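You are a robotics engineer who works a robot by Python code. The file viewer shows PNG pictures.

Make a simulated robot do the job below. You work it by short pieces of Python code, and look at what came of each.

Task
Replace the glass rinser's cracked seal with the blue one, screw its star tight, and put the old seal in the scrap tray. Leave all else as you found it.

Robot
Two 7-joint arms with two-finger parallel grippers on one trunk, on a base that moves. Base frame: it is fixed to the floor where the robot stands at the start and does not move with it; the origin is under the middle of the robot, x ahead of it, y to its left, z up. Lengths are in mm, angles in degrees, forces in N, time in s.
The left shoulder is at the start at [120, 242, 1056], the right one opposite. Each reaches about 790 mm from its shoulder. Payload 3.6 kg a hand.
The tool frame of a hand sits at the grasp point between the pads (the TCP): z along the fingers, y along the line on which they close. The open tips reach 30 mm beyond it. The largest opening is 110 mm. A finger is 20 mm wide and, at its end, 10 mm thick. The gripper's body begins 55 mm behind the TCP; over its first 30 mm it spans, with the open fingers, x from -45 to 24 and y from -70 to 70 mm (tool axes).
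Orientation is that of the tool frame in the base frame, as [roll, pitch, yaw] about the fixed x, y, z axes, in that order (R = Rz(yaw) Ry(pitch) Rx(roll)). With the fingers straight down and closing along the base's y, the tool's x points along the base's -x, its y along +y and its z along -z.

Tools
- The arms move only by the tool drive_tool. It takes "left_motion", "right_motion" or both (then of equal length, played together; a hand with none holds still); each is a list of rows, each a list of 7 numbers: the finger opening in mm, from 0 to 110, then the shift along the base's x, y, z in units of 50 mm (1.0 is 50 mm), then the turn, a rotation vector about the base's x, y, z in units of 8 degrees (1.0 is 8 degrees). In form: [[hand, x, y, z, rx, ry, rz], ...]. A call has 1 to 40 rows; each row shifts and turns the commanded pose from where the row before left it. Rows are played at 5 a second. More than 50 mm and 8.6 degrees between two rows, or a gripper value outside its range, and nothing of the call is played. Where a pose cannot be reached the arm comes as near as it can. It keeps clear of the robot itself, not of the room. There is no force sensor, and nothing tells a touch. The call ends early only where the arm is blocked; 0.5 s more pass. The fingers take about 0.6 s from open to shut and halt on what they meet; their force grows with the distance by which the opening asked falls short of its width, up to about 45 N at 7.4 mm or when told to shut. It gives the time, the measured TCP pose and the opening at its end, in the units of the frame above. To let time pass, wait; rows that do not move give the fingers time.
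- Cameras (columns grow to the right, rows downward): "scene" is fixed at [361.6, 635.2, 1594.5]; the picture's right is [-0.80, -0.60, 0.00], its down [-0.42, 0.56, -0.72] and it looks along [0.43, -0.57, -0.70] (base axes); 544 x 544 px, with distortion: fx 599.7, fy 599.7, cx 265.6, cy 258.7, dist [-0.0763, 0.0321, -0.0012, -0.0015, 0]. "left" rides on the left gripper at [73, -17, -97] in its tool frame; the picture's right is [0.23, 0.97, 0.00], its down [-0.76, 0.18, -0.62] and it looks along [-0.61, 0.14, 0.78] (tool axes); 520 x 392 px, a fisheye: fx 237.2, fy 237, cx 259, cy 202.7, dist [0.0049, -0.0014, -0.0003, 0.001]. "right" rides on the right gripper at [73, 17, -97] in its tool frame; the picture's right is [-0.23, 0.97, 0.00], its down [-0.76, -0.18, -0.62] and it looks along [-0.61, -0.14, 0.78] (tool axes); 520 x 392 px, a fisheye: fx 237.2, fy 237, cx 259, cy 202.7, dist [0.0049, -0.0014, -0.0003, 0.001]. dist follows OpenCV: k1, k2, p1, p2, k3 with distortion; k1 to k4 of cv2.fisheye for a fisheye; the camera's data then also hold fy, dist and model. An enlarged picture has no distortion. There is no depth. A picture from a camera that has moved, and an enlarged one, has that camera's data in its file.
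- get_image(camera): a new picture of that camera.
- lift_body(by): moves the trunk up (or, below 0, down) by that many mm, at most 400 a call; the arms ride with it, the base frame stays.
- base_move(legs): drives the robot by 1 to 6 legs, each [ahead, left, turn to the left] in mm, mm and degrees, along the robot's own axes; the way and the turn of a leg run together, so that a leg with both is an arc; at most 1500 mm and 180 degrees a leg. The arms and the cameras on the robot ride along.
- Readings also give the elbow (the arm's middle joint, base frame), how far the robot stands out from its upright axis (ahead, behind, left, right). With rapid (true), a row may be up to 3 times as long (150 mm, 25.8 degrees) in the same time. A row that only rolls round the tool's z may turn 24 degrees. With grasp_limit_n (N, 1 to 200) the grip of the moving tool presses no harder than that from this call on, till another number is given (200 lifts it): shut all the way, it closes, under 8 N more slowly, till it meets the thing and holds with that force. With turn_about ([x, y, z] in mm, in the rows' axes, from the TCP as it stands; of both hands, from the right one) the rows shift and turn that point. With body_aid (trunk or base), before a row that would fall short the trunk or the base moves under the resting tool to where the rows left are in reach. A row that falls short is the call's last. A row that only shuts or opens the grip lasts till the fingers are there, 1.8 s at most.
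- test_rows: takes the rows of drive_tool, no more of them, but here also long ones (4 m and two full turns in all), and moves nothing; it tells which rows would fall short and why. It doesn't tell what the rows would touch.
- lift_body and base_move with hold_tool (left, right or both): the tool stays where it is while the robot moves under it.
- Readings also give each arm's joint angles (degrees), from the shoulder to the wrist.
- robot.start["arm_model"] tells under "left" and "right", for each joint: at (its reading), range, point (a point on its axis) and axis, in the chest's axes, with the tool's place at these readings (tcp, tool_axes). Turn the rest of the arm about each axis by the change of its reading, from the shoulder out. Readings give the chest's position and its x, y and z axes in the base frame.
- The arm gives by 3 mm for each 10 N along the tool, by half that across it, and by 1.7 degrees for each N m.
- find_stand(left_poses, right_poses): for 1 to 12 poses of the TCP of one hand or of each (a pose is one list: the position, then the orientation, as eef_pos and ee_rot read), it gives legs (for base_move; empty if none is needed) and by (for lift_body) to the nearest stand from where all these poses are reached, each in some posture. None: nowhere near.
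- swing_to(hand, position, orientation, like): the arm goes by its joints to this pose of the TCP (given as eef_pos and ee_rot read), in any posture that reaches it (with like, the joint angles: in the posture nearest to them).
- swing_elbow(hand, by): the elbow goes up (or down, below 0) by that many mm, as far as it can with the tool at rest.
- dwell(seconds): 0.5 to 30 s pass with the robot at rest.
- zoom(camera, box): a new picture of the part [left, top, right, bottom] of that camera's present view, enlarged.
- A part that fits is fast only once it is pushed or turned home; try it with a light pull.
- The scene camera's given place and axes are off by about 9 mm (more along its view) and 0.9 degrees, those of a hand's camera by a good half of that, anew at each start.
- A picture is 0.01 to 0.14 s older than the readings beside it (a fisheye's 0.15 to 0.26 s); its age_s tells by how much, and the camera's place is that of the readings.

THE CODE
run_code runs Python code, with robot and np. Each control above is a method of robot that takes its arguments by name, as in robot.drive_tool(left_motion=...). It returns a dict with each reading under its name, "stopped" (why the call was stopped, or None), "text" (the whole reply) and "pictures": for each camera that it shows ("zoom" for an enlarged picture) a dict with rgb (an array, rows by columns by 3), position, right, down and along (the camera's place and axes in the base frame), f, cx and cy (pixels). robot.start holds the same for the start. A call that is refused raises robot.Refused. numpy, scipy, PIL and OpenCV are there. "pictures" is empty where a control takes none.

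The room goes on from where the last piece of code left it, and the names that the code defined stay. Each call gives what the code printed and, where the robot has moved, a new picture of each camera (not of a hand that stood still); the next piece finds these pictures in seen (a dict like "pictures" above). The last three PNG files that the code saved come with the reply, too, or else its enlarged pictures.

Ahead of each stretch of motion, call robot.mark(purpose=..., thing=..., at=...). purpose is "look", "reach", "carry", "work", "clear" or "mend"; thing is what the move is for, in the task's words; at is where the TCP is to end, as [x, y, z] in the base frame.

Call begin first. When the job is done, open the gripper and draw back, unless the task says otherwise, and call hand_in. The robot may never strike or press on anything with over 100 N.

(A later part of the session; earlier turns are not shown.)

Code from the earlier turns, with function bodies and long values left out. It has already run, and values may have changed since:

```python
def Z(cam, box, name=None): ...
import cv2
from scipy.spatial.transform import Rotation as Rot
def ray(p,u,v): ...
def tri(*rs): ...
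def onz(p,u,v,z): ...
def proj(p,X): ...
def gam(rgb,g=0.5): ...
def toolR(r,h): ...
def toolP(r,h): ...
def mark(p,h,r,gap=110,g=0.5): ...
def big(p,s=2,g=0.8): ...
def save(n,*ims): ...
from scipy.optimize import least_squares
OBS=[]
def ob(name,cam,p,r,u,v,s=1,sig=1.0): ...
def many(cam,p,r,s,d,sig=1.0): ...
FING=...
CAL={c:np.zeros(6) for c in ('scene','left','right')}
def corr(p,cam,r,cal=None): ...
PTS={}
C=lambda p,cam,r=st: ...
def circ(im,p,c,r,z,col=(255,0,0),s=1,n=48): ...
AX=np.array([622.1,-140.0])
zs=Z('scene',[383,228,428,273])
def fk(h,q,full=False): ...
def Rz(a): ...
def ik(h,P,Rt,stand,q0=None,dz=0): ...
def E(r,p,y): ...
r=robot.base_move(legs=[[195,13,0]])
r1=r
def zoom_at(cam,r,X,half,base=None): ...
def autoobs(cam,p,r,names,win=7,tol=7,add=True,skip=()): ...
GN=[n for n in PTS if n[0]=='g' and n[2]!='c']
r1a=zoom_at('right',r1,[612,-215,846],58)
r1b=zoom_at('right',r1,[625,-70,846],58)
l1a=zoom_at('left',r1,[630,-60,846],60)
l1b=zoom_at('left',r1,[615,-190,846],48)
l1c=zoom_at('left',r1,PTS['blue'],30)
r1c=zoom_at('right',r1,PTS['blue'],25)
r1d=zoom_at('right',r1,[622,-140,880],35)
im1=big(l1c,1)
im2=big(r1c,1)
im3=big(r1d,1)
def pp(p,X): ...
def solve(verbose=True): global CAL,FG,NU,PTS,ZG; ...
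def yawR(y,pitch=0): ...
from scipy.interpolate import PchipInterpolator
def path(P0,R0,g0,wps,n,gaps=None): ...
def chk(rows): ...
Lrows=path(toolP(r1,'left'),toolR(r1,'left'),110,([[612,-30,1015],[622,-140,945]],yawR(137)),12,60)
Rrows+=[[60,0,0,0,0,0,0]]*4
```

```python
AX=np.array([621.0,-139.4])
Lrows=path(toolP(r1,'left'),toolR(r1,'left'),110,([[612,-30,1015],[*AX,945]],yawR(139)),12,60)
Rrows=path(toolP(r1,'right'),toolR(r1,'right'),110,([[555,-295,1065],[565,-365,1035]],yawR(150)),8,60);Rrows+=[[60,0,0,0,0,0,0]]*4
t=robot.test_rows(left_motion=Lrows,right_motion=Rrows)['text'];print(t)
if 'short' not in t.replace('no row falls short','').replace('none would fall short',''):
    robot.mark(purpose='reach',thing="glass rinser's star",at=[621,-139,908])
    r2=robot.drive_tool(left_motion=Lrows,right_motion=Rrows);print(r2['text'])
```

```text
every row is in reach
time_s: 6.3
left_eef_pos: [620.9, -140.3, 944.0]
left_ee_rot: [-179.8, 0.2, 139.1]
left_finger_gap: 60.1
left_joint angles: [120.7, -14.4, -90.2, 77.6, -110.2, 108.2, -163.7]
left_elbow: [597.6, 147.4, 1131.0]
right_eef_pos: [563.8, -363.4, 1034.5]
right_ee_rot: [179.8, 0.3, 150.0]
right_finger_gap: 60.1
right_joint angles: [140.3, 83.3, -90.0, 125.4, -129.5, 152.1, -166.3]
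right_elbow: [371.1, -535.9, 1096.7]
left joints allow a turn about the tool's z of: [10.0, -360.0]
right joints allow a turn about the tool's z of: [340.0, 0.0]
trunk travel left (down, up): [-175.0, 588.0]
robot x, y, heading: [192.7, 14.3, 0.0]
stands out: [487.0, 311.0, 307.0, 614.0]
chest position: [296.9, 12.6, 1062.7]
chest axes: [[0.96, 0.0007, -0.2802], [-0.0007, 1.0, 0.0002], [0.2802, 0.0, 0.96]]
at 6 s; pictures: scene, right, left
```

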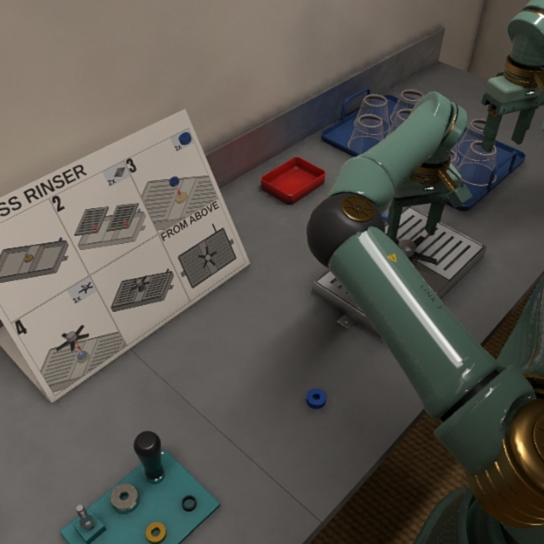

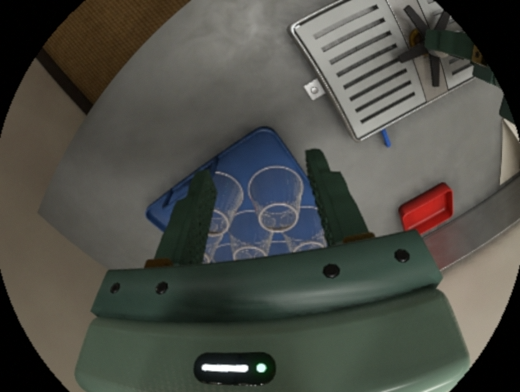

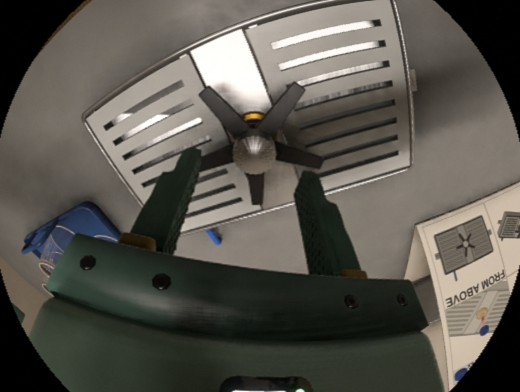

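```python
l2=zoom_at('left',r2,[*AX,885],45)
l2f1=zoom_at('left',r2,toolP(r2,'left')+toolR(r2,'left')@[0,-30,30],30);l2f2=zoom_at('left',r2,toolP(r2,'left')+toolR(r2,'left')@[0,30,30],30)
r2f1=zoom_at('right',r2,toolP(r2,'right')+toolR(r2,'right')@[0,-30,30],30);r2f2=zoom_at('right',r2,toolP(r2,'right')+toolR(r2,'right')@[0,30,30],30)
def markf(p,h,r,s=1,g=.5):
    im=big(p,s,g);pc=corr(p,h,r)
    for sy in (-1,1):
        for sx in (-1,1):
            q=(proj(pc,toolP(r,h)+toolR(r,h)@np.array([sx*FG[0],sy*(r[h+'_finger_gap']/2+FG[1]),FG[2]]))[0]+.5)*s-.5
            cv2.circle(im,(int(round(q[0])),int(round(q[1]))),2,(255,0,0),-1)
    return im
im=big(l2,2,.6);pc=corr(l2,'left',r2);circ(im,pc,AX,15,891.2,s=2);circ(im,pc,AX,15,877,(0,255,0),s=2)
save('a.png',im)
save('b.png',np.vstack([np.hstack([markf(l2f1,'left',r2),markf(l2f2,'left',r2)]),np.hstack([markf(r2f1,'right',r2),markf(r2f2,'right',r2)])]))
r2s=zoom_at('right',r2,[*AX,890],32);im=big(r2s,2,.6);pc=corr(r2s,'right',r2);circ(im,pc,AX,15,891.2,s=2);circ(im,pc,AX,19,852.5,(0,255,0),s=2)
save('c.png',im)
```

```text
at 6 s; pictures: a.png, b.png, c.png
```

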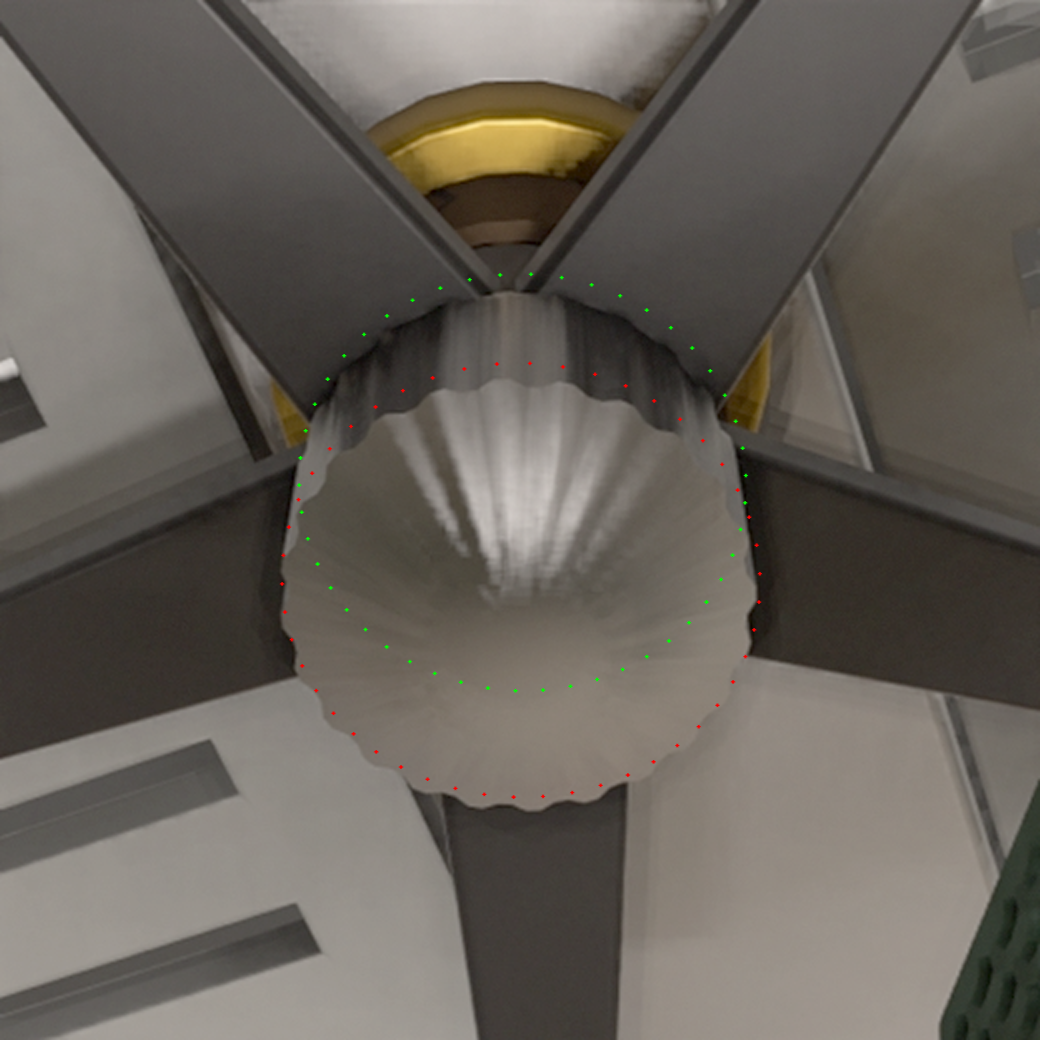

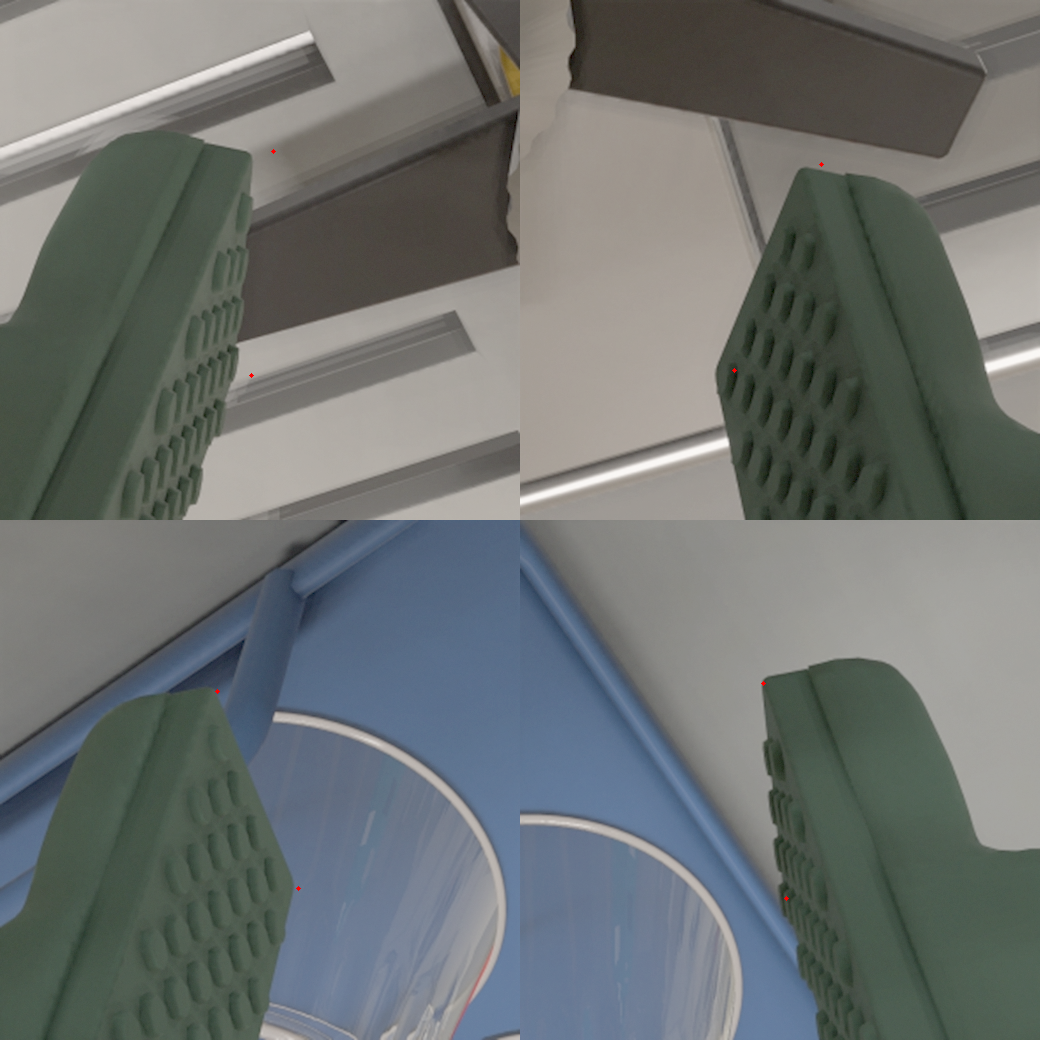

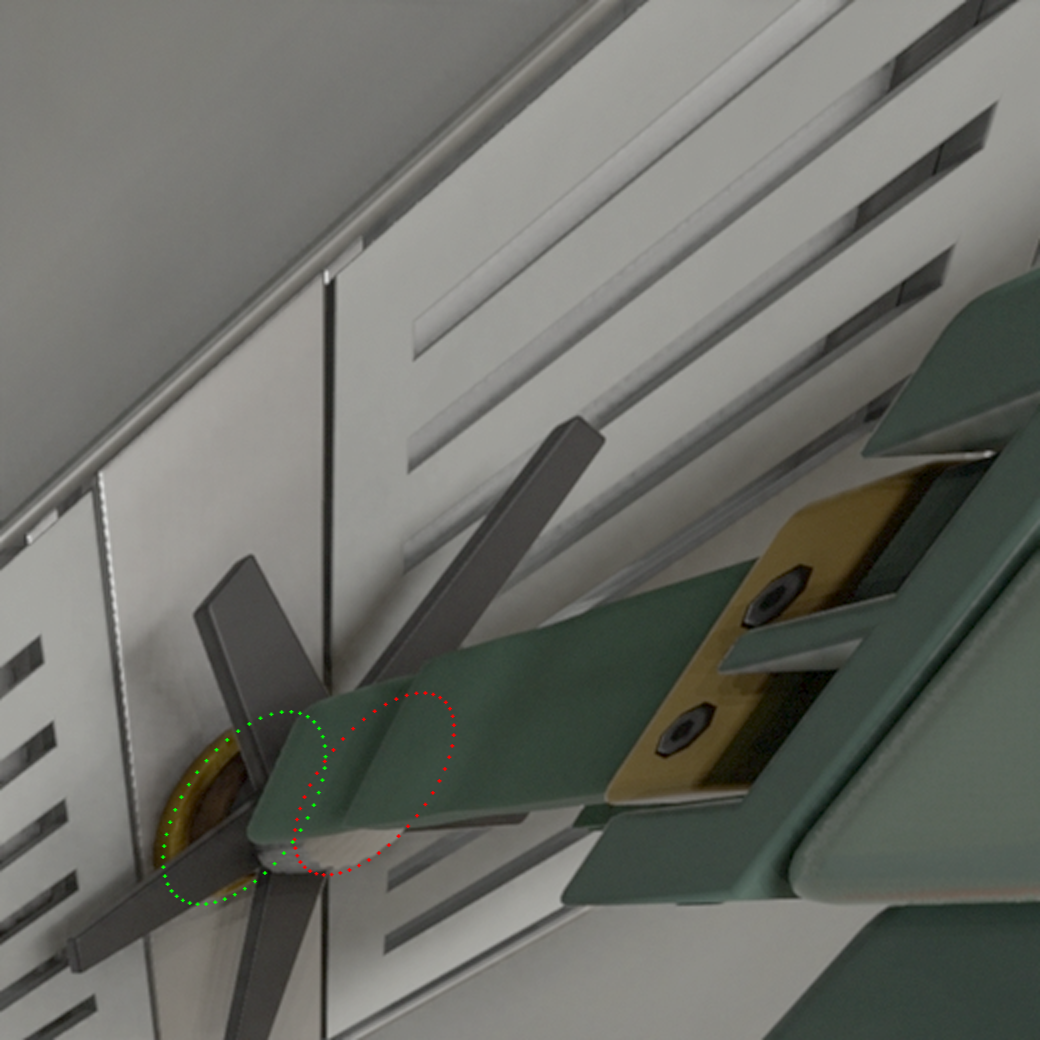

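```python
l2a=zoom_at('left',r2,[568,-50,846],75);l2b=zoom_at('left',r2,[548,-215,846],60);l2c=zoom_at('left',r2,[695,-60,846],65)
r2a=zoom_at('right',r2,[610,-225,846],75)
save('a.png',autoobs('left',l2a,r2,GN,add=False),autoobs('left',l2b,r2,GN,add=False))
save('b.png',autoobs('left',l2c,r2,GN,add=False),autoobs('right',r2a,r2,GN,add=False))
```

```text
gL1if [-2.3  3.6]; gL1in [-0. -0.]; gL1of [-0.  0.]; gL1on [-0. -0.]; gL8on [-3.3  0.7]; 
gR1if [-0.2  4.5]; gR1in [-0.8  4. ]; gR1of [-0.3  4.1]; gR1on [-1.   3.9]; 
gL8if [ 0. -0.]; gL8in [-0.  0.]; gL8of [-5.4  1.8]; gL8on [-4.7  1. ]; 
gL1if [ 2.5 -4. ]; gL1in [-0. -0.]; gL8if [ 1.7 -2.1]; gL8in [1.4 4.8]; gL8of [0. 0.]; gL8on [ 7.2 -4.4]; gR1if [ 1.5 -3.3]; gR1in [ 1.3 -3. ]; gR1of [ 0.2 -2. ]; gR1on [3.1 5.4]; gR8if [-0.  -6.7]; gR8in [ 0.7 -1.3]; gR8of [-0.2 -1.7]; gR8on [1.6 2.5];
at 6 s; pictures: none, as the robot has not moved
```

```python
autoobs('left',l2a,r2,['gL1if']);autoobs('left',l2b,r2,['gR1if','gR1in','gR1of','gR1on']);autoobs('left',l2c,r2,['gL8of','gL8on'])
autoobs('right',r2a,r2,['gL1if','gL8if','gR1if','gR1in','gR1of','gR8in','gR8of'])
q=proj(corr(l2,'left',r2),[*AX,891.2])[0]+[-0.75,7.25];ob('star','left',l2,r2,q[0],q[1],1,1.5)
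solve()
AX=PTS['star'][:2].copy()
im=big(l2,2,.6);pc=corr(l2,'left',r2,{'left':CAL['left']+NU[('left',r2['time_s'])]});zt_=PTS['star'][2]
circ(im,pc,AX,15,zt_,s=2);circ(im,pc,AX,15,zt_-14,(0,255,0),s=2);circ(im,pc,AX,19,ZG,(0,255,255),s=2);circ(im,pc,AX,14.8,ZG+6,(255,0,255),s=2)
save('a.png',im)
print('arm tip corners',tri(ray(corr(l2f2,'left',r2),426,157),ray(corr(r1d,'right',r1),419,405)),tri(ray(corr(l2f2,'left',r2),465,72),ray(corr(r1d,'right',r1),446,375)))
```

```text
gL1if [-2.3  3.6]; 
gR1if [-0.2  4.5]; gR1in [-0.8  4. ]; gR1of [-0.3  4.1]; gR1on [-1.   3.9]; 
gL8of [-5.4  1.8]; gL8on [-4.7  1. ]; 
gL1if [ 2.5 -4. ]; gL8if [ 1.7 -2.1]; gR1if [ 1.5 -3.3]; gR1in [ 1.3 -3. ]; gR1of [ 0.2 -2. ]; gR8in [ 0.7 -1.3]; gR8of [-0.2 -1.7]; 
{'scene': array([-2.25, -4.01, -2.68, -0.81, -0.25,  0.09]), 'left': array([ 0.95,  1.49,  5.09, -0.72, -0.06, -0.45]), 'right': array([ 4.07,  0.6 , -1.37,  0.33, -0.32, -0.48])} [846.67   9.59   0.77  29.83]
rms 0.5102122273987738
fing [ 0.34  0.8  -0.2   1.85 -0.21 -0.7   0.21 -0.93 -0.47  0.37  0.03 -0.94 -0.26 -0.45  0.69  0.35]
{('left', 0.0): array([ 0.12, -0.09, -0.17,  0.02,  0.01,  0.04]), ('left', 3.4): array([-0.33, -0.05,  0.3 , -0.  , -0.05, -0.02]), ('left', 6.3): array([ 0.64,  0.02, -0.07, -0.06,  0.06,  0.02]), ('right', 0.0): array([-0.13,  0.  ,  0.16, -0.01,  0.02, -0.01]), ('right', 3.4): array([ 0.21,  0.08, -0.29, -0.01,  0.01, -0.03]), ('right', 6.3): array([-0.37, -0.1 ,  0.06,  0.03, -0.08,  0.02])}
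centre [ 621.08 -139.43  846.67] star [ 620.96 -139.21  891.59] blue [596.81 180.09 831.22]
arm tip corners (array([ 661.7, -102.4,  877.9]), [0.07078762999205578, 0.07078762999203267]) (array([655.9, -96.4, 876.5]), [0.20263537499958942, 0.2026353749994491])
at 6 s; pictures: a.png
```

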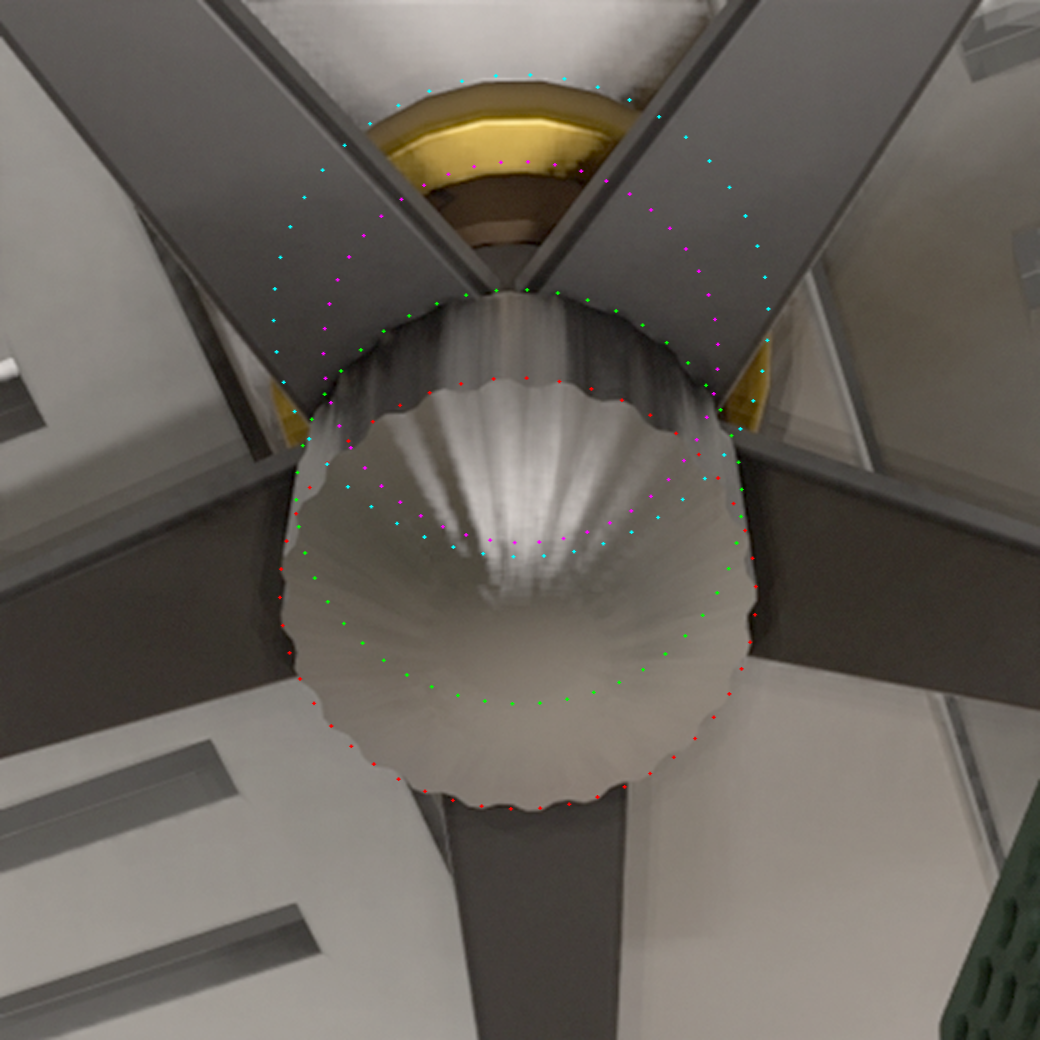

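```python
def line(d,n,g0,g1=None,rot=(0,0,0)):
    t=np.linspace(0,1,n+1);s=np.diff(0.35*t+0.65*(1-np.cos(np.pi*t))/2);g1=g0 if g1 is None else g1
    return [[float(g0+(g1-g0)*t[i+1])]+list(np.array(d)*s[i]/50)+list(np.array(rot)*s[i]/8) for i in range(n)]
def hold(g,n=1): return [[g,0,0,0,0,0,0]]*n
def show(r,h): print(r['time_s'],r['stopped'],r[h+'_eef_pos'],r[h+'_ee_rot'],r[h+'_finger_gap'],r[h+'_joint angles'])
robot.mark(purpose='reach',thing="glass rinser's star",at=[621,-139.2,909])
r3=robot.drive_tool(left_motion=line([0.6,0.7,-34.8],5,60,44)+hold(0));show(r3,'left')
l3=zoom_at('left',r3,[*AX,888],62,r3['pictures']);r3s=zoom_at('right',r3,[*AX,885],24)
im=big(l3,1.5,.6);pc=corr(l3,'left',r3);circ(im,pc,AX,15,891.6,s=1.5)
save('a.png',im,big(r3s,1.5,.6))
```

```text
8.3 None [621.6, -138.9, 910.3] [-179.9, -0.3, 139.1] 28.5 [116.5, -14.2, -92.1, 79.0, -112.8, 105.9, -161.7]
at 8 s; pictures: scene, left, a.png
```

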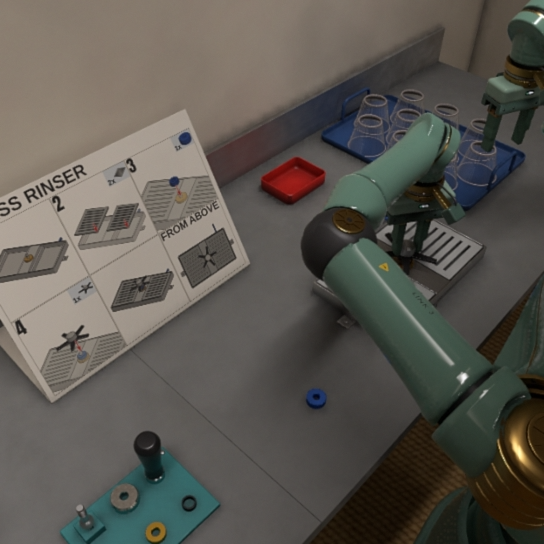

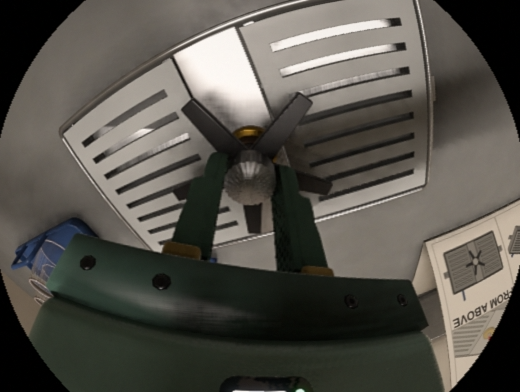

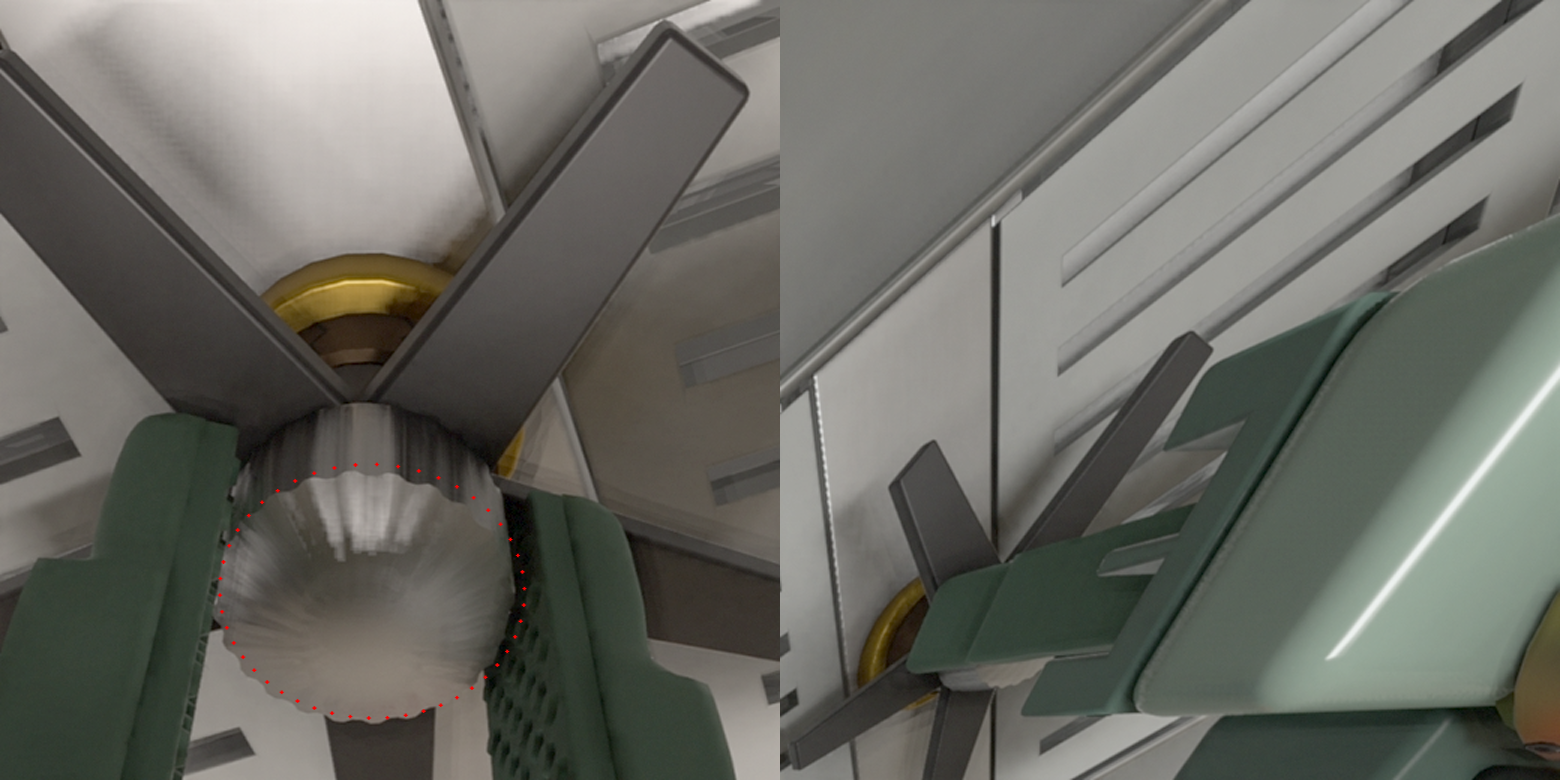

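```python
def roll(deg,g=0,step=20):
    n=int(np.ceil(abs(deg)/step))+1
    w=np.ones(n);w[0]=w[-1]=0.5;w=w/w.sum()*deg
    return [[g,0,0,0,0,0,float(a/8)] for a in w]
def intool(p,h,r,u,v,z):
    o,d=ray(corr(p,h,r),u,v);T=toolR(r,h);o=T.T@(o-toolP(r,h));d=T.T@d
    return o+d*(z-o[2])/d[2]
print('hub in tool',intool(l3,'left',r3,365/1.5,590/1.5,910.3-891.6))
BOXL=[188,110,312,234]
l3=Z('left',BOXL)
rows=roll(120);print(robot.test_rows(left_motion=roll(325))['text'])
robot.mark(purpose='work',thing="glass rinser's star",at=[621,-139.2,910])
r4=robot.drive_tool(left_motion=rows);show(r4,'left')
l4=Z('left',BOXL);r4s=zoom_at('right',r4,[*AX,885],24)
save('a.png',big(l3,1,.6),big(l4,1,.6),big(r4s,1,.6))
```

```text
hub in tool [ 1.1 -1.5 18.7]
every row is in reach
10.1 None [620.8, -139.1, 910.3] [-179.9, 0.0, -100.9] 28.5 [107.1, -14.7, -82.5, 79.1, -131.8, 120.2, -48.2]
at 10 s; pictures: scene, left, a.png
```

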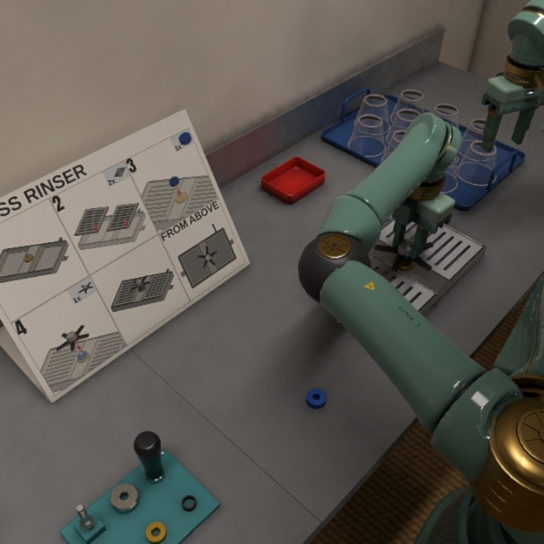

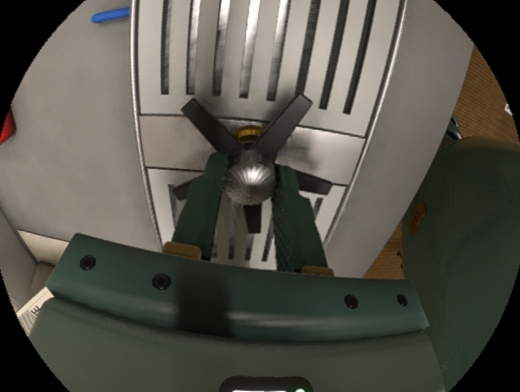

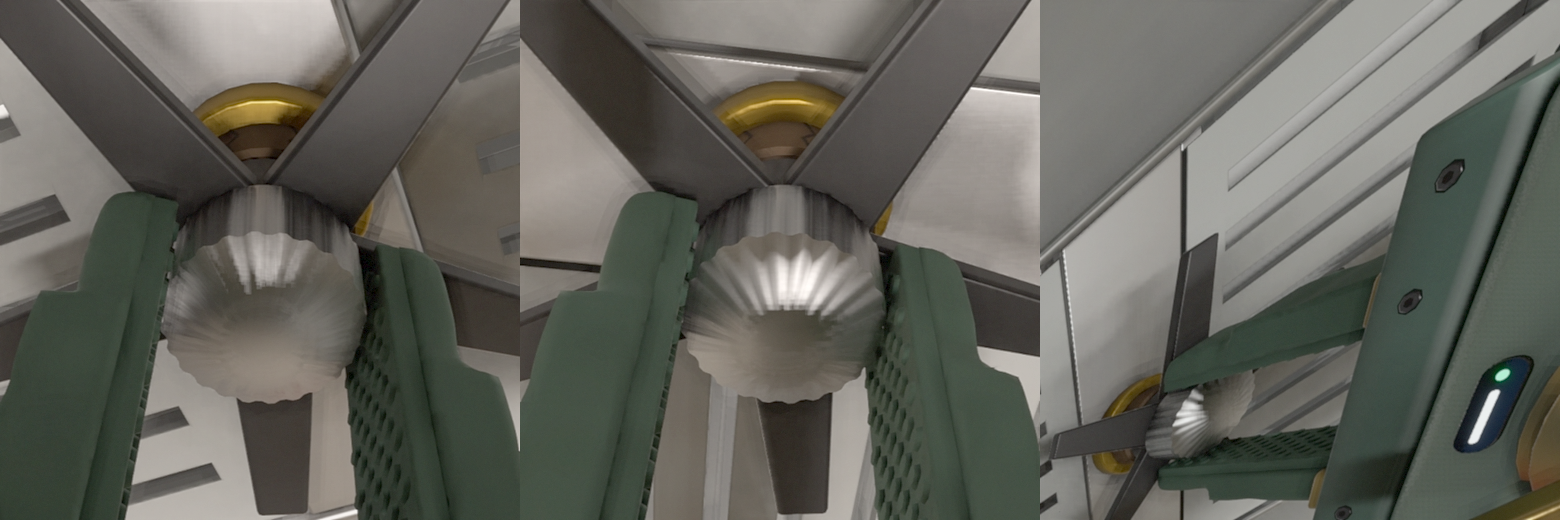

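```python
rows=[[0,0,0,1.0/50,0,0,1.0]]+[[0,0,0,0,0,0,21/8]]*9+[[0,0,0,1.0/50,0,0,1.0]]+[[0,0,0,2.5/50,0,0,0]]
print(robot.test_rows(left_motion=rows)['text'])
robot.mark(purpose='work',thing="glass rinser's star",at=[621,-139.2,914.5])
r5=robot.drive_tool(left_motion=rows);show(r5,'left');print(r5['text'])
l5=Z('left',BOXL);r5s=zoom_at('right',r5,[*AX,885],24)
save('a.png',big(l3,1,.6),big(l5,1,.6),big(r5s,1,.6))
```

```text
every row is in reach
12.8 None [621.6, -138.8, 910.9] [-179.9, 0.0, 104.1] 28.5 [102.8, -15.4, -77.7, 79.1, -141.9, 128.2, 151.7]
time_s: 12.8
left_eef_pos: [621.6, -138.8, 910.9]
left_ee_rot: [-179.9, 0.0, 104.1]
left_finger_gap: 28.5
left_joint angles: [102.8, -15.4, -77.7, 79.1, -141.9, 128.2, 151.7]
left_elbow: [607.3, 146.6, 1043.0]
right_eef_pos: [563.9, -363.8, 1034.2]
right_ee_rot: [179.8, 0.3, 150.0]
right_finger_gap: 60.1
right_joint angles: [140.9, 83.4, -90.0, 125.3, -129.9, 153.1, -167.0]
right_elbow: [370.4, -536.1, 1092.5]
left joints allow a turn about the tool's z of: [330.0, -30.0]
trunk travel left (down, up): [-175.0, 588.0]
robot x, y, heading: [192.7, 14.3, 0.0]
stands out: [490.0, 311.0, 307.0, 614.0]
chest position: [298.0, 12.2, 1061.3]
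chest axes: [[0.9591, 0.0006, -0.2832], [-0.0006, 1.0, 0.0], [0.2832, 0.0001, 0.9591]]
at 13 s; pictures: scene, left, a.png
```

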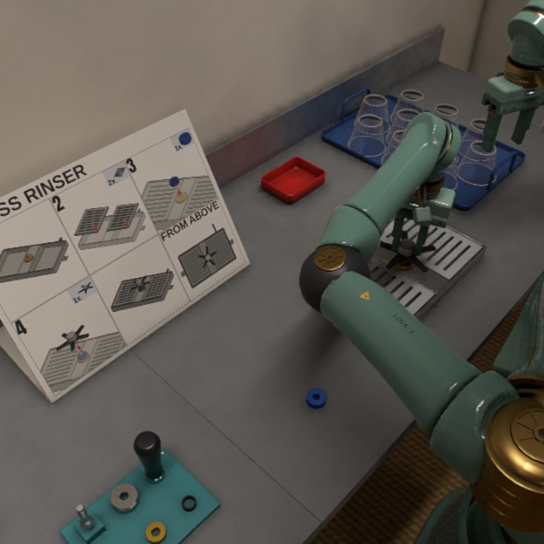

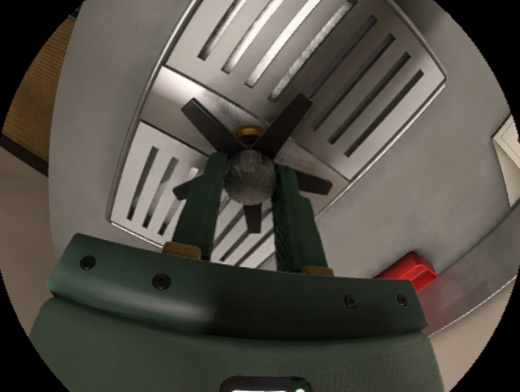

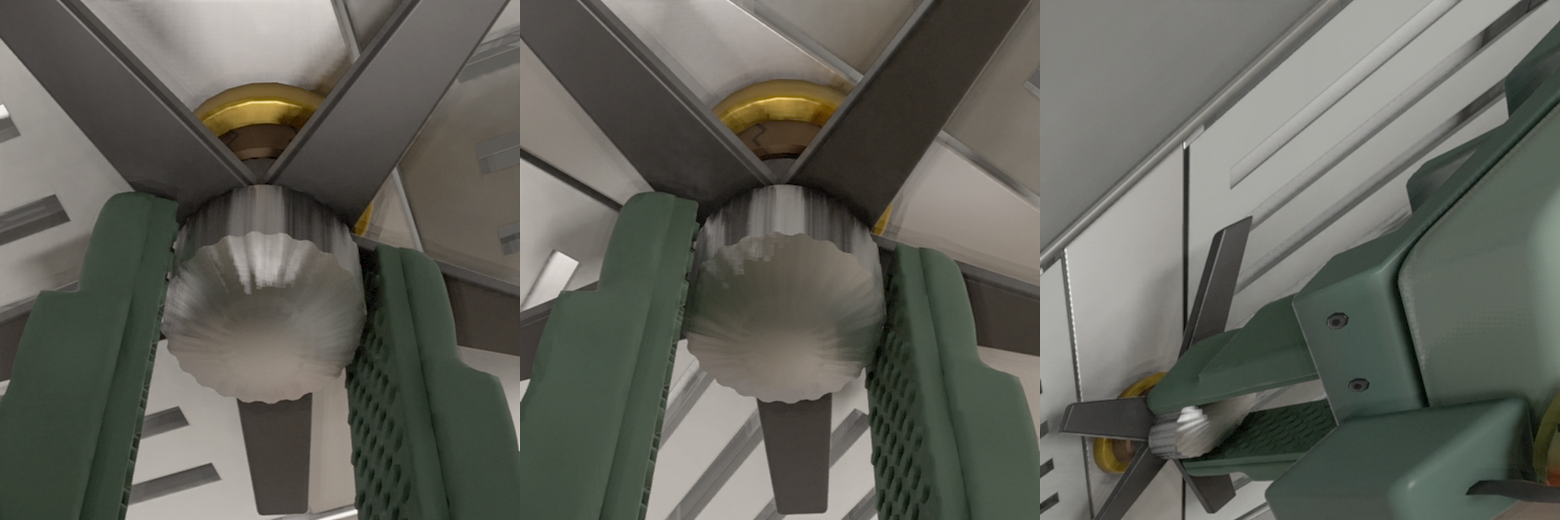

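```python
rows=[[0,0,0,-3.6/50,0,0,0]]+hold(42)+roll(-312,42,23)+hold(0)
print(robot.test_rows(left_motion=rows)['text'])
robot.mark(purpose='work',thing="glass rinser's star",at=[621,-139.2,911])
r6=robot.drive_tool(left_motion=rows);show(r6,'left');print(r6['text'])
l6=Z('left',BOXL);r6s=zoom_at('right',r6,[*AX,885],24)
save('a.png',big(l3,1,.6),big(l6,1,.6),big(r6s,1,.6))
```

```text
every row is in reach
17.5 None [621.8, -139.2, 910.5] [-179.9, 0.3, 151.6] 27.9 [123.2, -14.8, -98.7, 79.2, -100.7, 96.5, -146.4]
time_s: 17.5
left_eef_pos: [621.8, -139.2, 910.5]
left_ee_rot: [-179.9, 0.3, 151.6]
left_finger_gap: 27.9
left_joint angles: [123.2, -14.8, -98.7, 79.2, -100.7, 96.5, -146.4]
left_elbow: [598.9, 149.5, 1138.5]
right_eef_pos: [563.7, -363.6, 1034.3]
right_ee_rot: [179.8, 0.3, 150.0]
right_finger_gap: 60.1
right_joint angles: [140.5, 83.4, -90.0, 125.3, -129.7, 152.4, -166.6]
right_elbow: [370.7, -532.8, 1094.7]
left joints allow a turn about the tool's z of: [20.0, -340.0]
trunk travel left (down, up): [-175.0, 588.0]
robot x, y, heading: [192.7, 14.4, 0.0]
stands out: [488.0, 311.0, 307.0, 614.0]
chest position: [297.5, 13.4, 1063.1]
chest axes: [[0.9597, 0.0007, -0.281], [-0.0008, 1.0, -0.0001], [0.281, 0.0003, 0.9597]]
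at 18 s; pictures: scene, left, a.png
```

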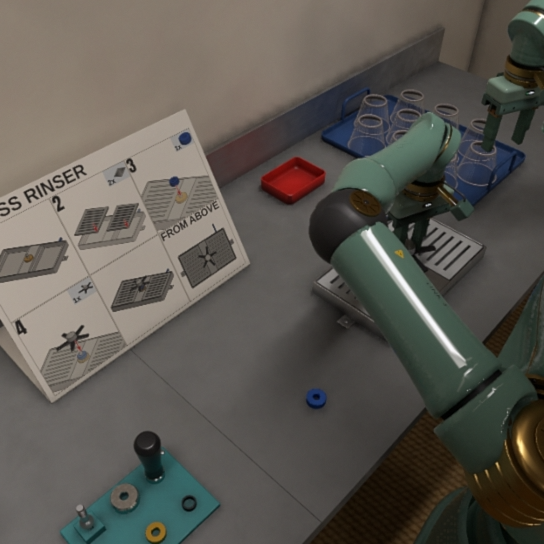

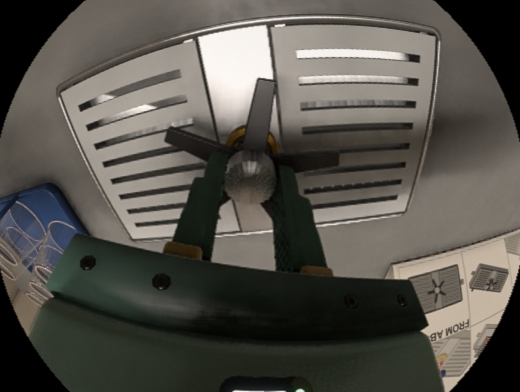

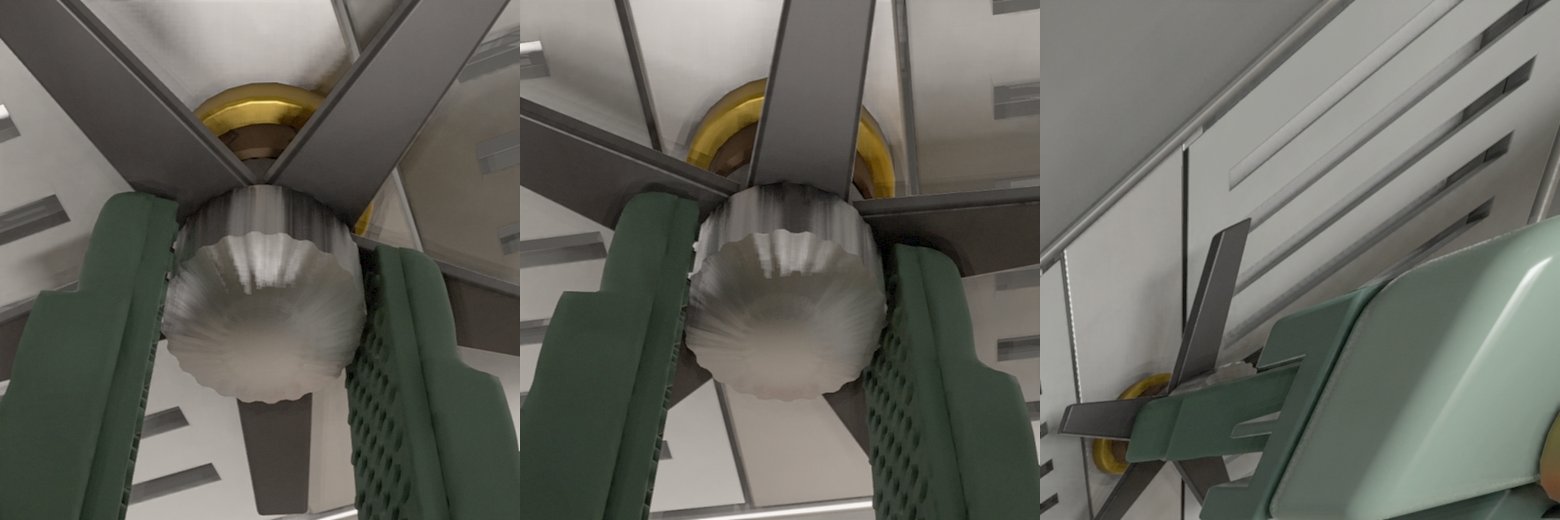

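```python
rows=[[0,0,0,2.0/50,0,0,1.0]]+[[0,0,0,0,0,0,21.5/8]]*14+[[0,0,0,1.5/50,0,0,1.0]]
print(robot.test_rows(left_motion=rows)['text'])
robot.mark(purpose='work',thing="glass rinser's star",at=[621,-139.2,914.5])
r7=robot.drive_tool(left_motion=rows);show(r7,'left');print(r7['text'])
l7=Z('left',BOXL);r7s=zoom_at('right',r7,[*AX,885],24)
save('a.png',big(l6,1,.6),big(l7,1,.6),big(r7s,1,.6))
```

```text
every row is in reach
21.1 None [622.0, -137.7, 912.5] [-179.9, 0.1, 108.9] 27.9 [103.4, -15.2, -78.3, 79.3, -140.2, 126.8, 157.5]
time_s: 21.1
left_eef_pos: [622.0, -137.7, 912.5]
left_ee_rot: [-179.9, 0.1, 108.9]
left_finger_gap: 27.9
left_joint angles: [103.4, -15.2, -78.3, 79.3, -140.2, 126.8, 157.5]
left_elbow: [610.6, 145.2, 1046.4]
right_eef_pos: [564.3, -364.4, 1034.7]
right_ee_rot: [179.8, -0.1, 150.0]
right_finger_gap: 60.1
right_joint angles: [140.7, 83.2, -90.0, 125.1, -129.9, 152.9, -166.9]
right_elbow: [370.8, -531.6, 1092.1]
left joints allow a turn about the tool's z of: [340.0, -30.0]
trunk travel left (down, up): [-175.0, 588.0]
robot x, y, heading: [192.7, 14.3, 0.0]
stands out: [490.0, 311.0, 307.0, 614.0]
chest position: [297.7, 13.2, 1063.0]
chest axes: [[0.9592, 0.0007, -0.2826], [-0.0006, 1.0, 0.0004], [0.2826, -0.0002, 0.9592]]
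at 21 s; pictures: scene, left, a.png
```

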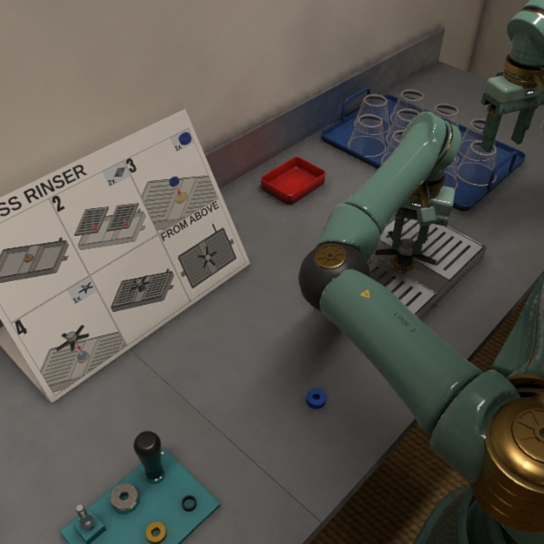

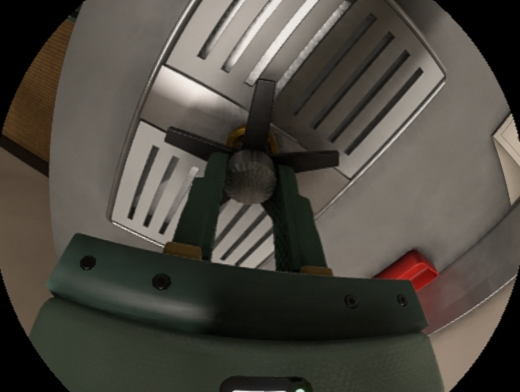

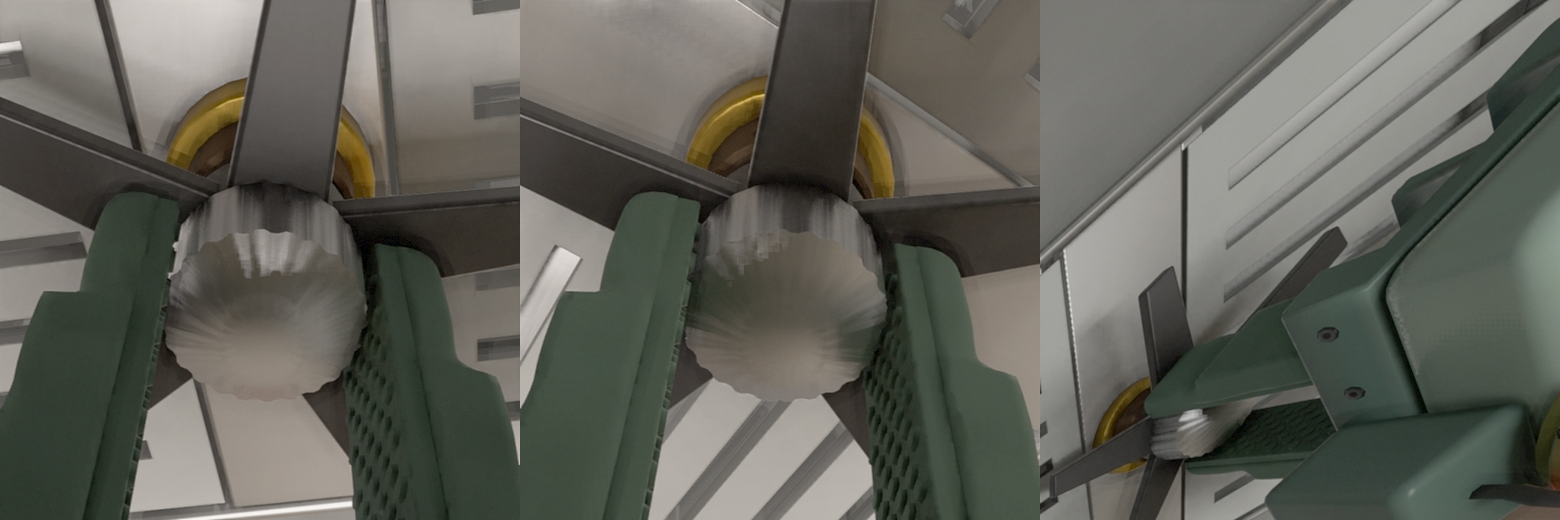

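```python
s7=Z('scene',[383,228,428,273]);r7t=zoom_at('right',r7,[*AX,875],16)
p7=corr(s7,'scene',r7);im=big(s7,1.5,.5);circ(im,p7,AX,15,891.6,s=1.5)
p7=corr(r7t,'right',r7);im2=big(r7t,1.5,.5);circ(im2,p7,AX,15,891.6,s=1.5);circ(im2,p7,AX,19,ZG,(0,255,0),s=1.5)
save('a.png',big(zs,1.5,.5),im);save('b.png',im2)
save('c.png',*[big(p,3,.6)[1000:1500,100:650] for p in (r4s,r5s,r7s)])
```

```text
at 21 s; pictures: a.png, b.png, c.png
```

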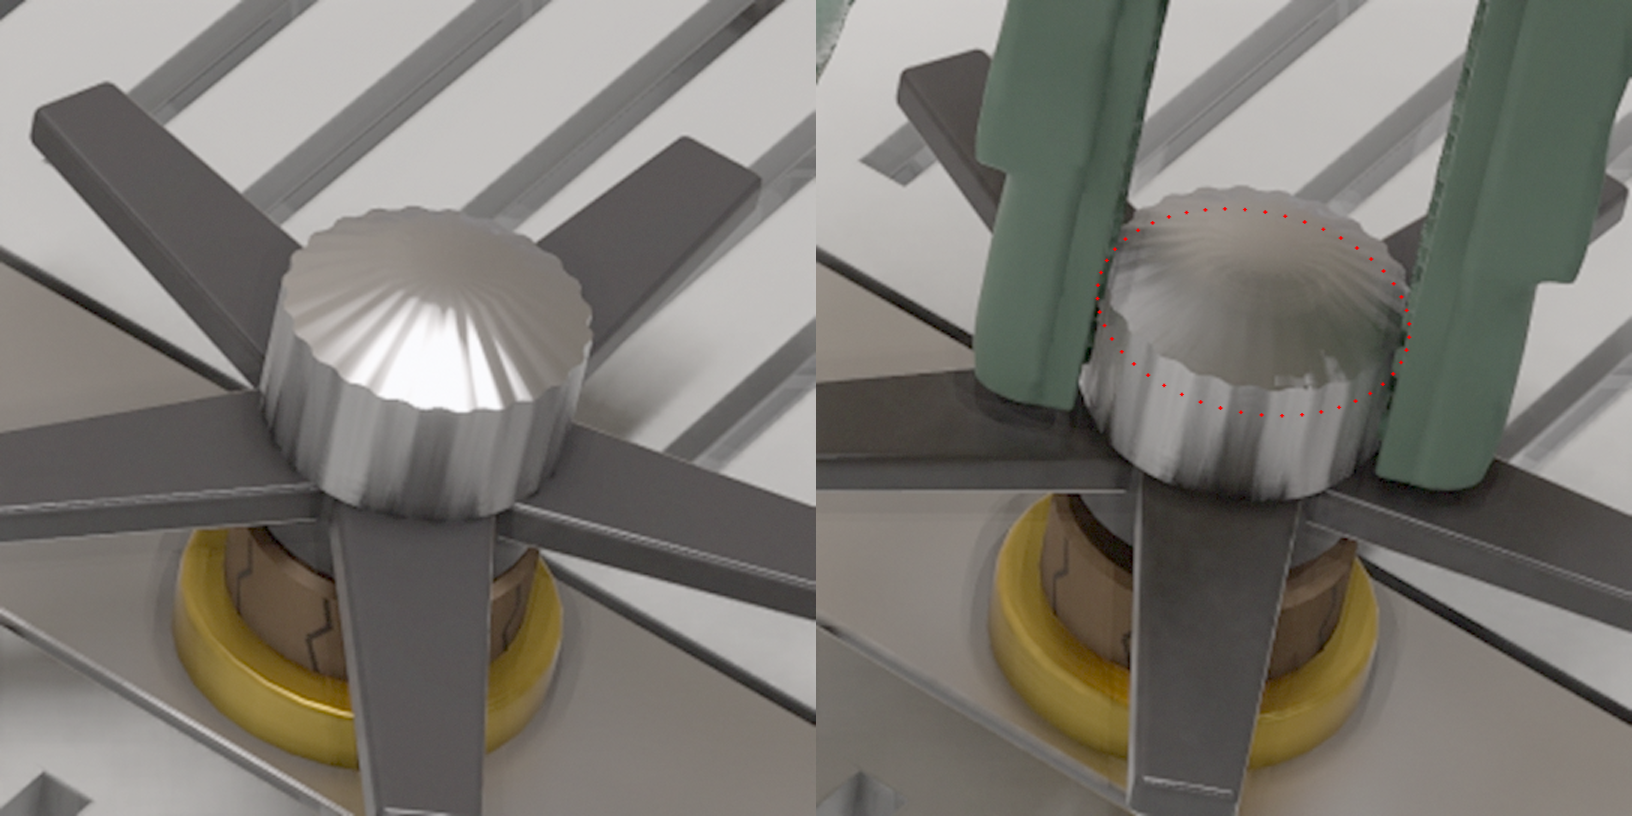

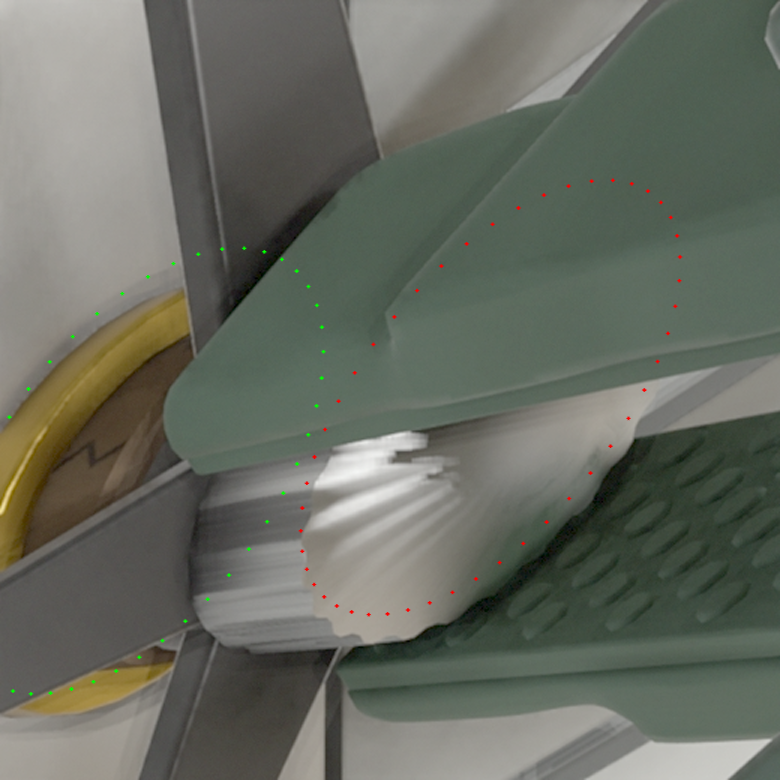

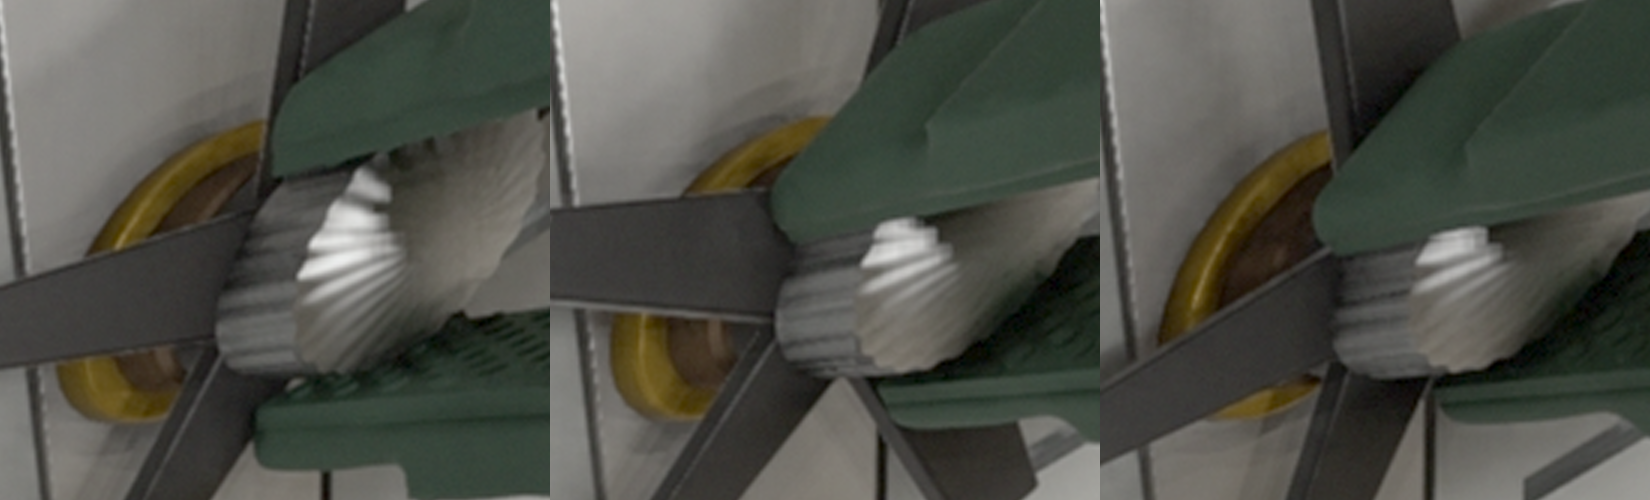

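```python
rows=[[0,0,0,-2.2/50,0,0,0]]+hold(42)+roll(-312,42,23)+hold(0)
robot.mark(purpose='work',thing="glass rinser's star",at=[621,-139.2,915])
r8=robot.drive_tool(left_motion=rows);show(r8,'left')
l8=Z('left',BOXL)
assert r8['stopped'] is None and 26<r8['left_finger_gap']<31
rows=[[0,0,0,2.0/50,0,0,1.0]]+[[0,0,0,0,0,0,21/8]]*5+[[0,0,0,1.5/50,0,0,1.0]]
r9=robot.drive_tool(left_motion=rows);show(r9,'left')
l9=Z('left',BOXL);s9=Z('scene',[383,228,428,273])
save('a.png',big(l8,1,.6),big(l9,1,.6));save('b.png',big(s7,1.5,.5),big(s9,1.5,.5))
```

```text
25.7 None [621.9, -137.4, 912.7] [-179.9, 0.0, 156.7] 28.5 [123.3, -14.8, -98.6, 79.1, -100.6, 96.8, -141.5]
27.5 None [621.2, -138.6, 913.5] [-179.9, 0.2, -82.4] 28.5 [120.2, -14.5, -94.3, 79.0, -107.8, 103.0, -22.2]
at 27 s; pictures: scene, left, a.png, b.png
```

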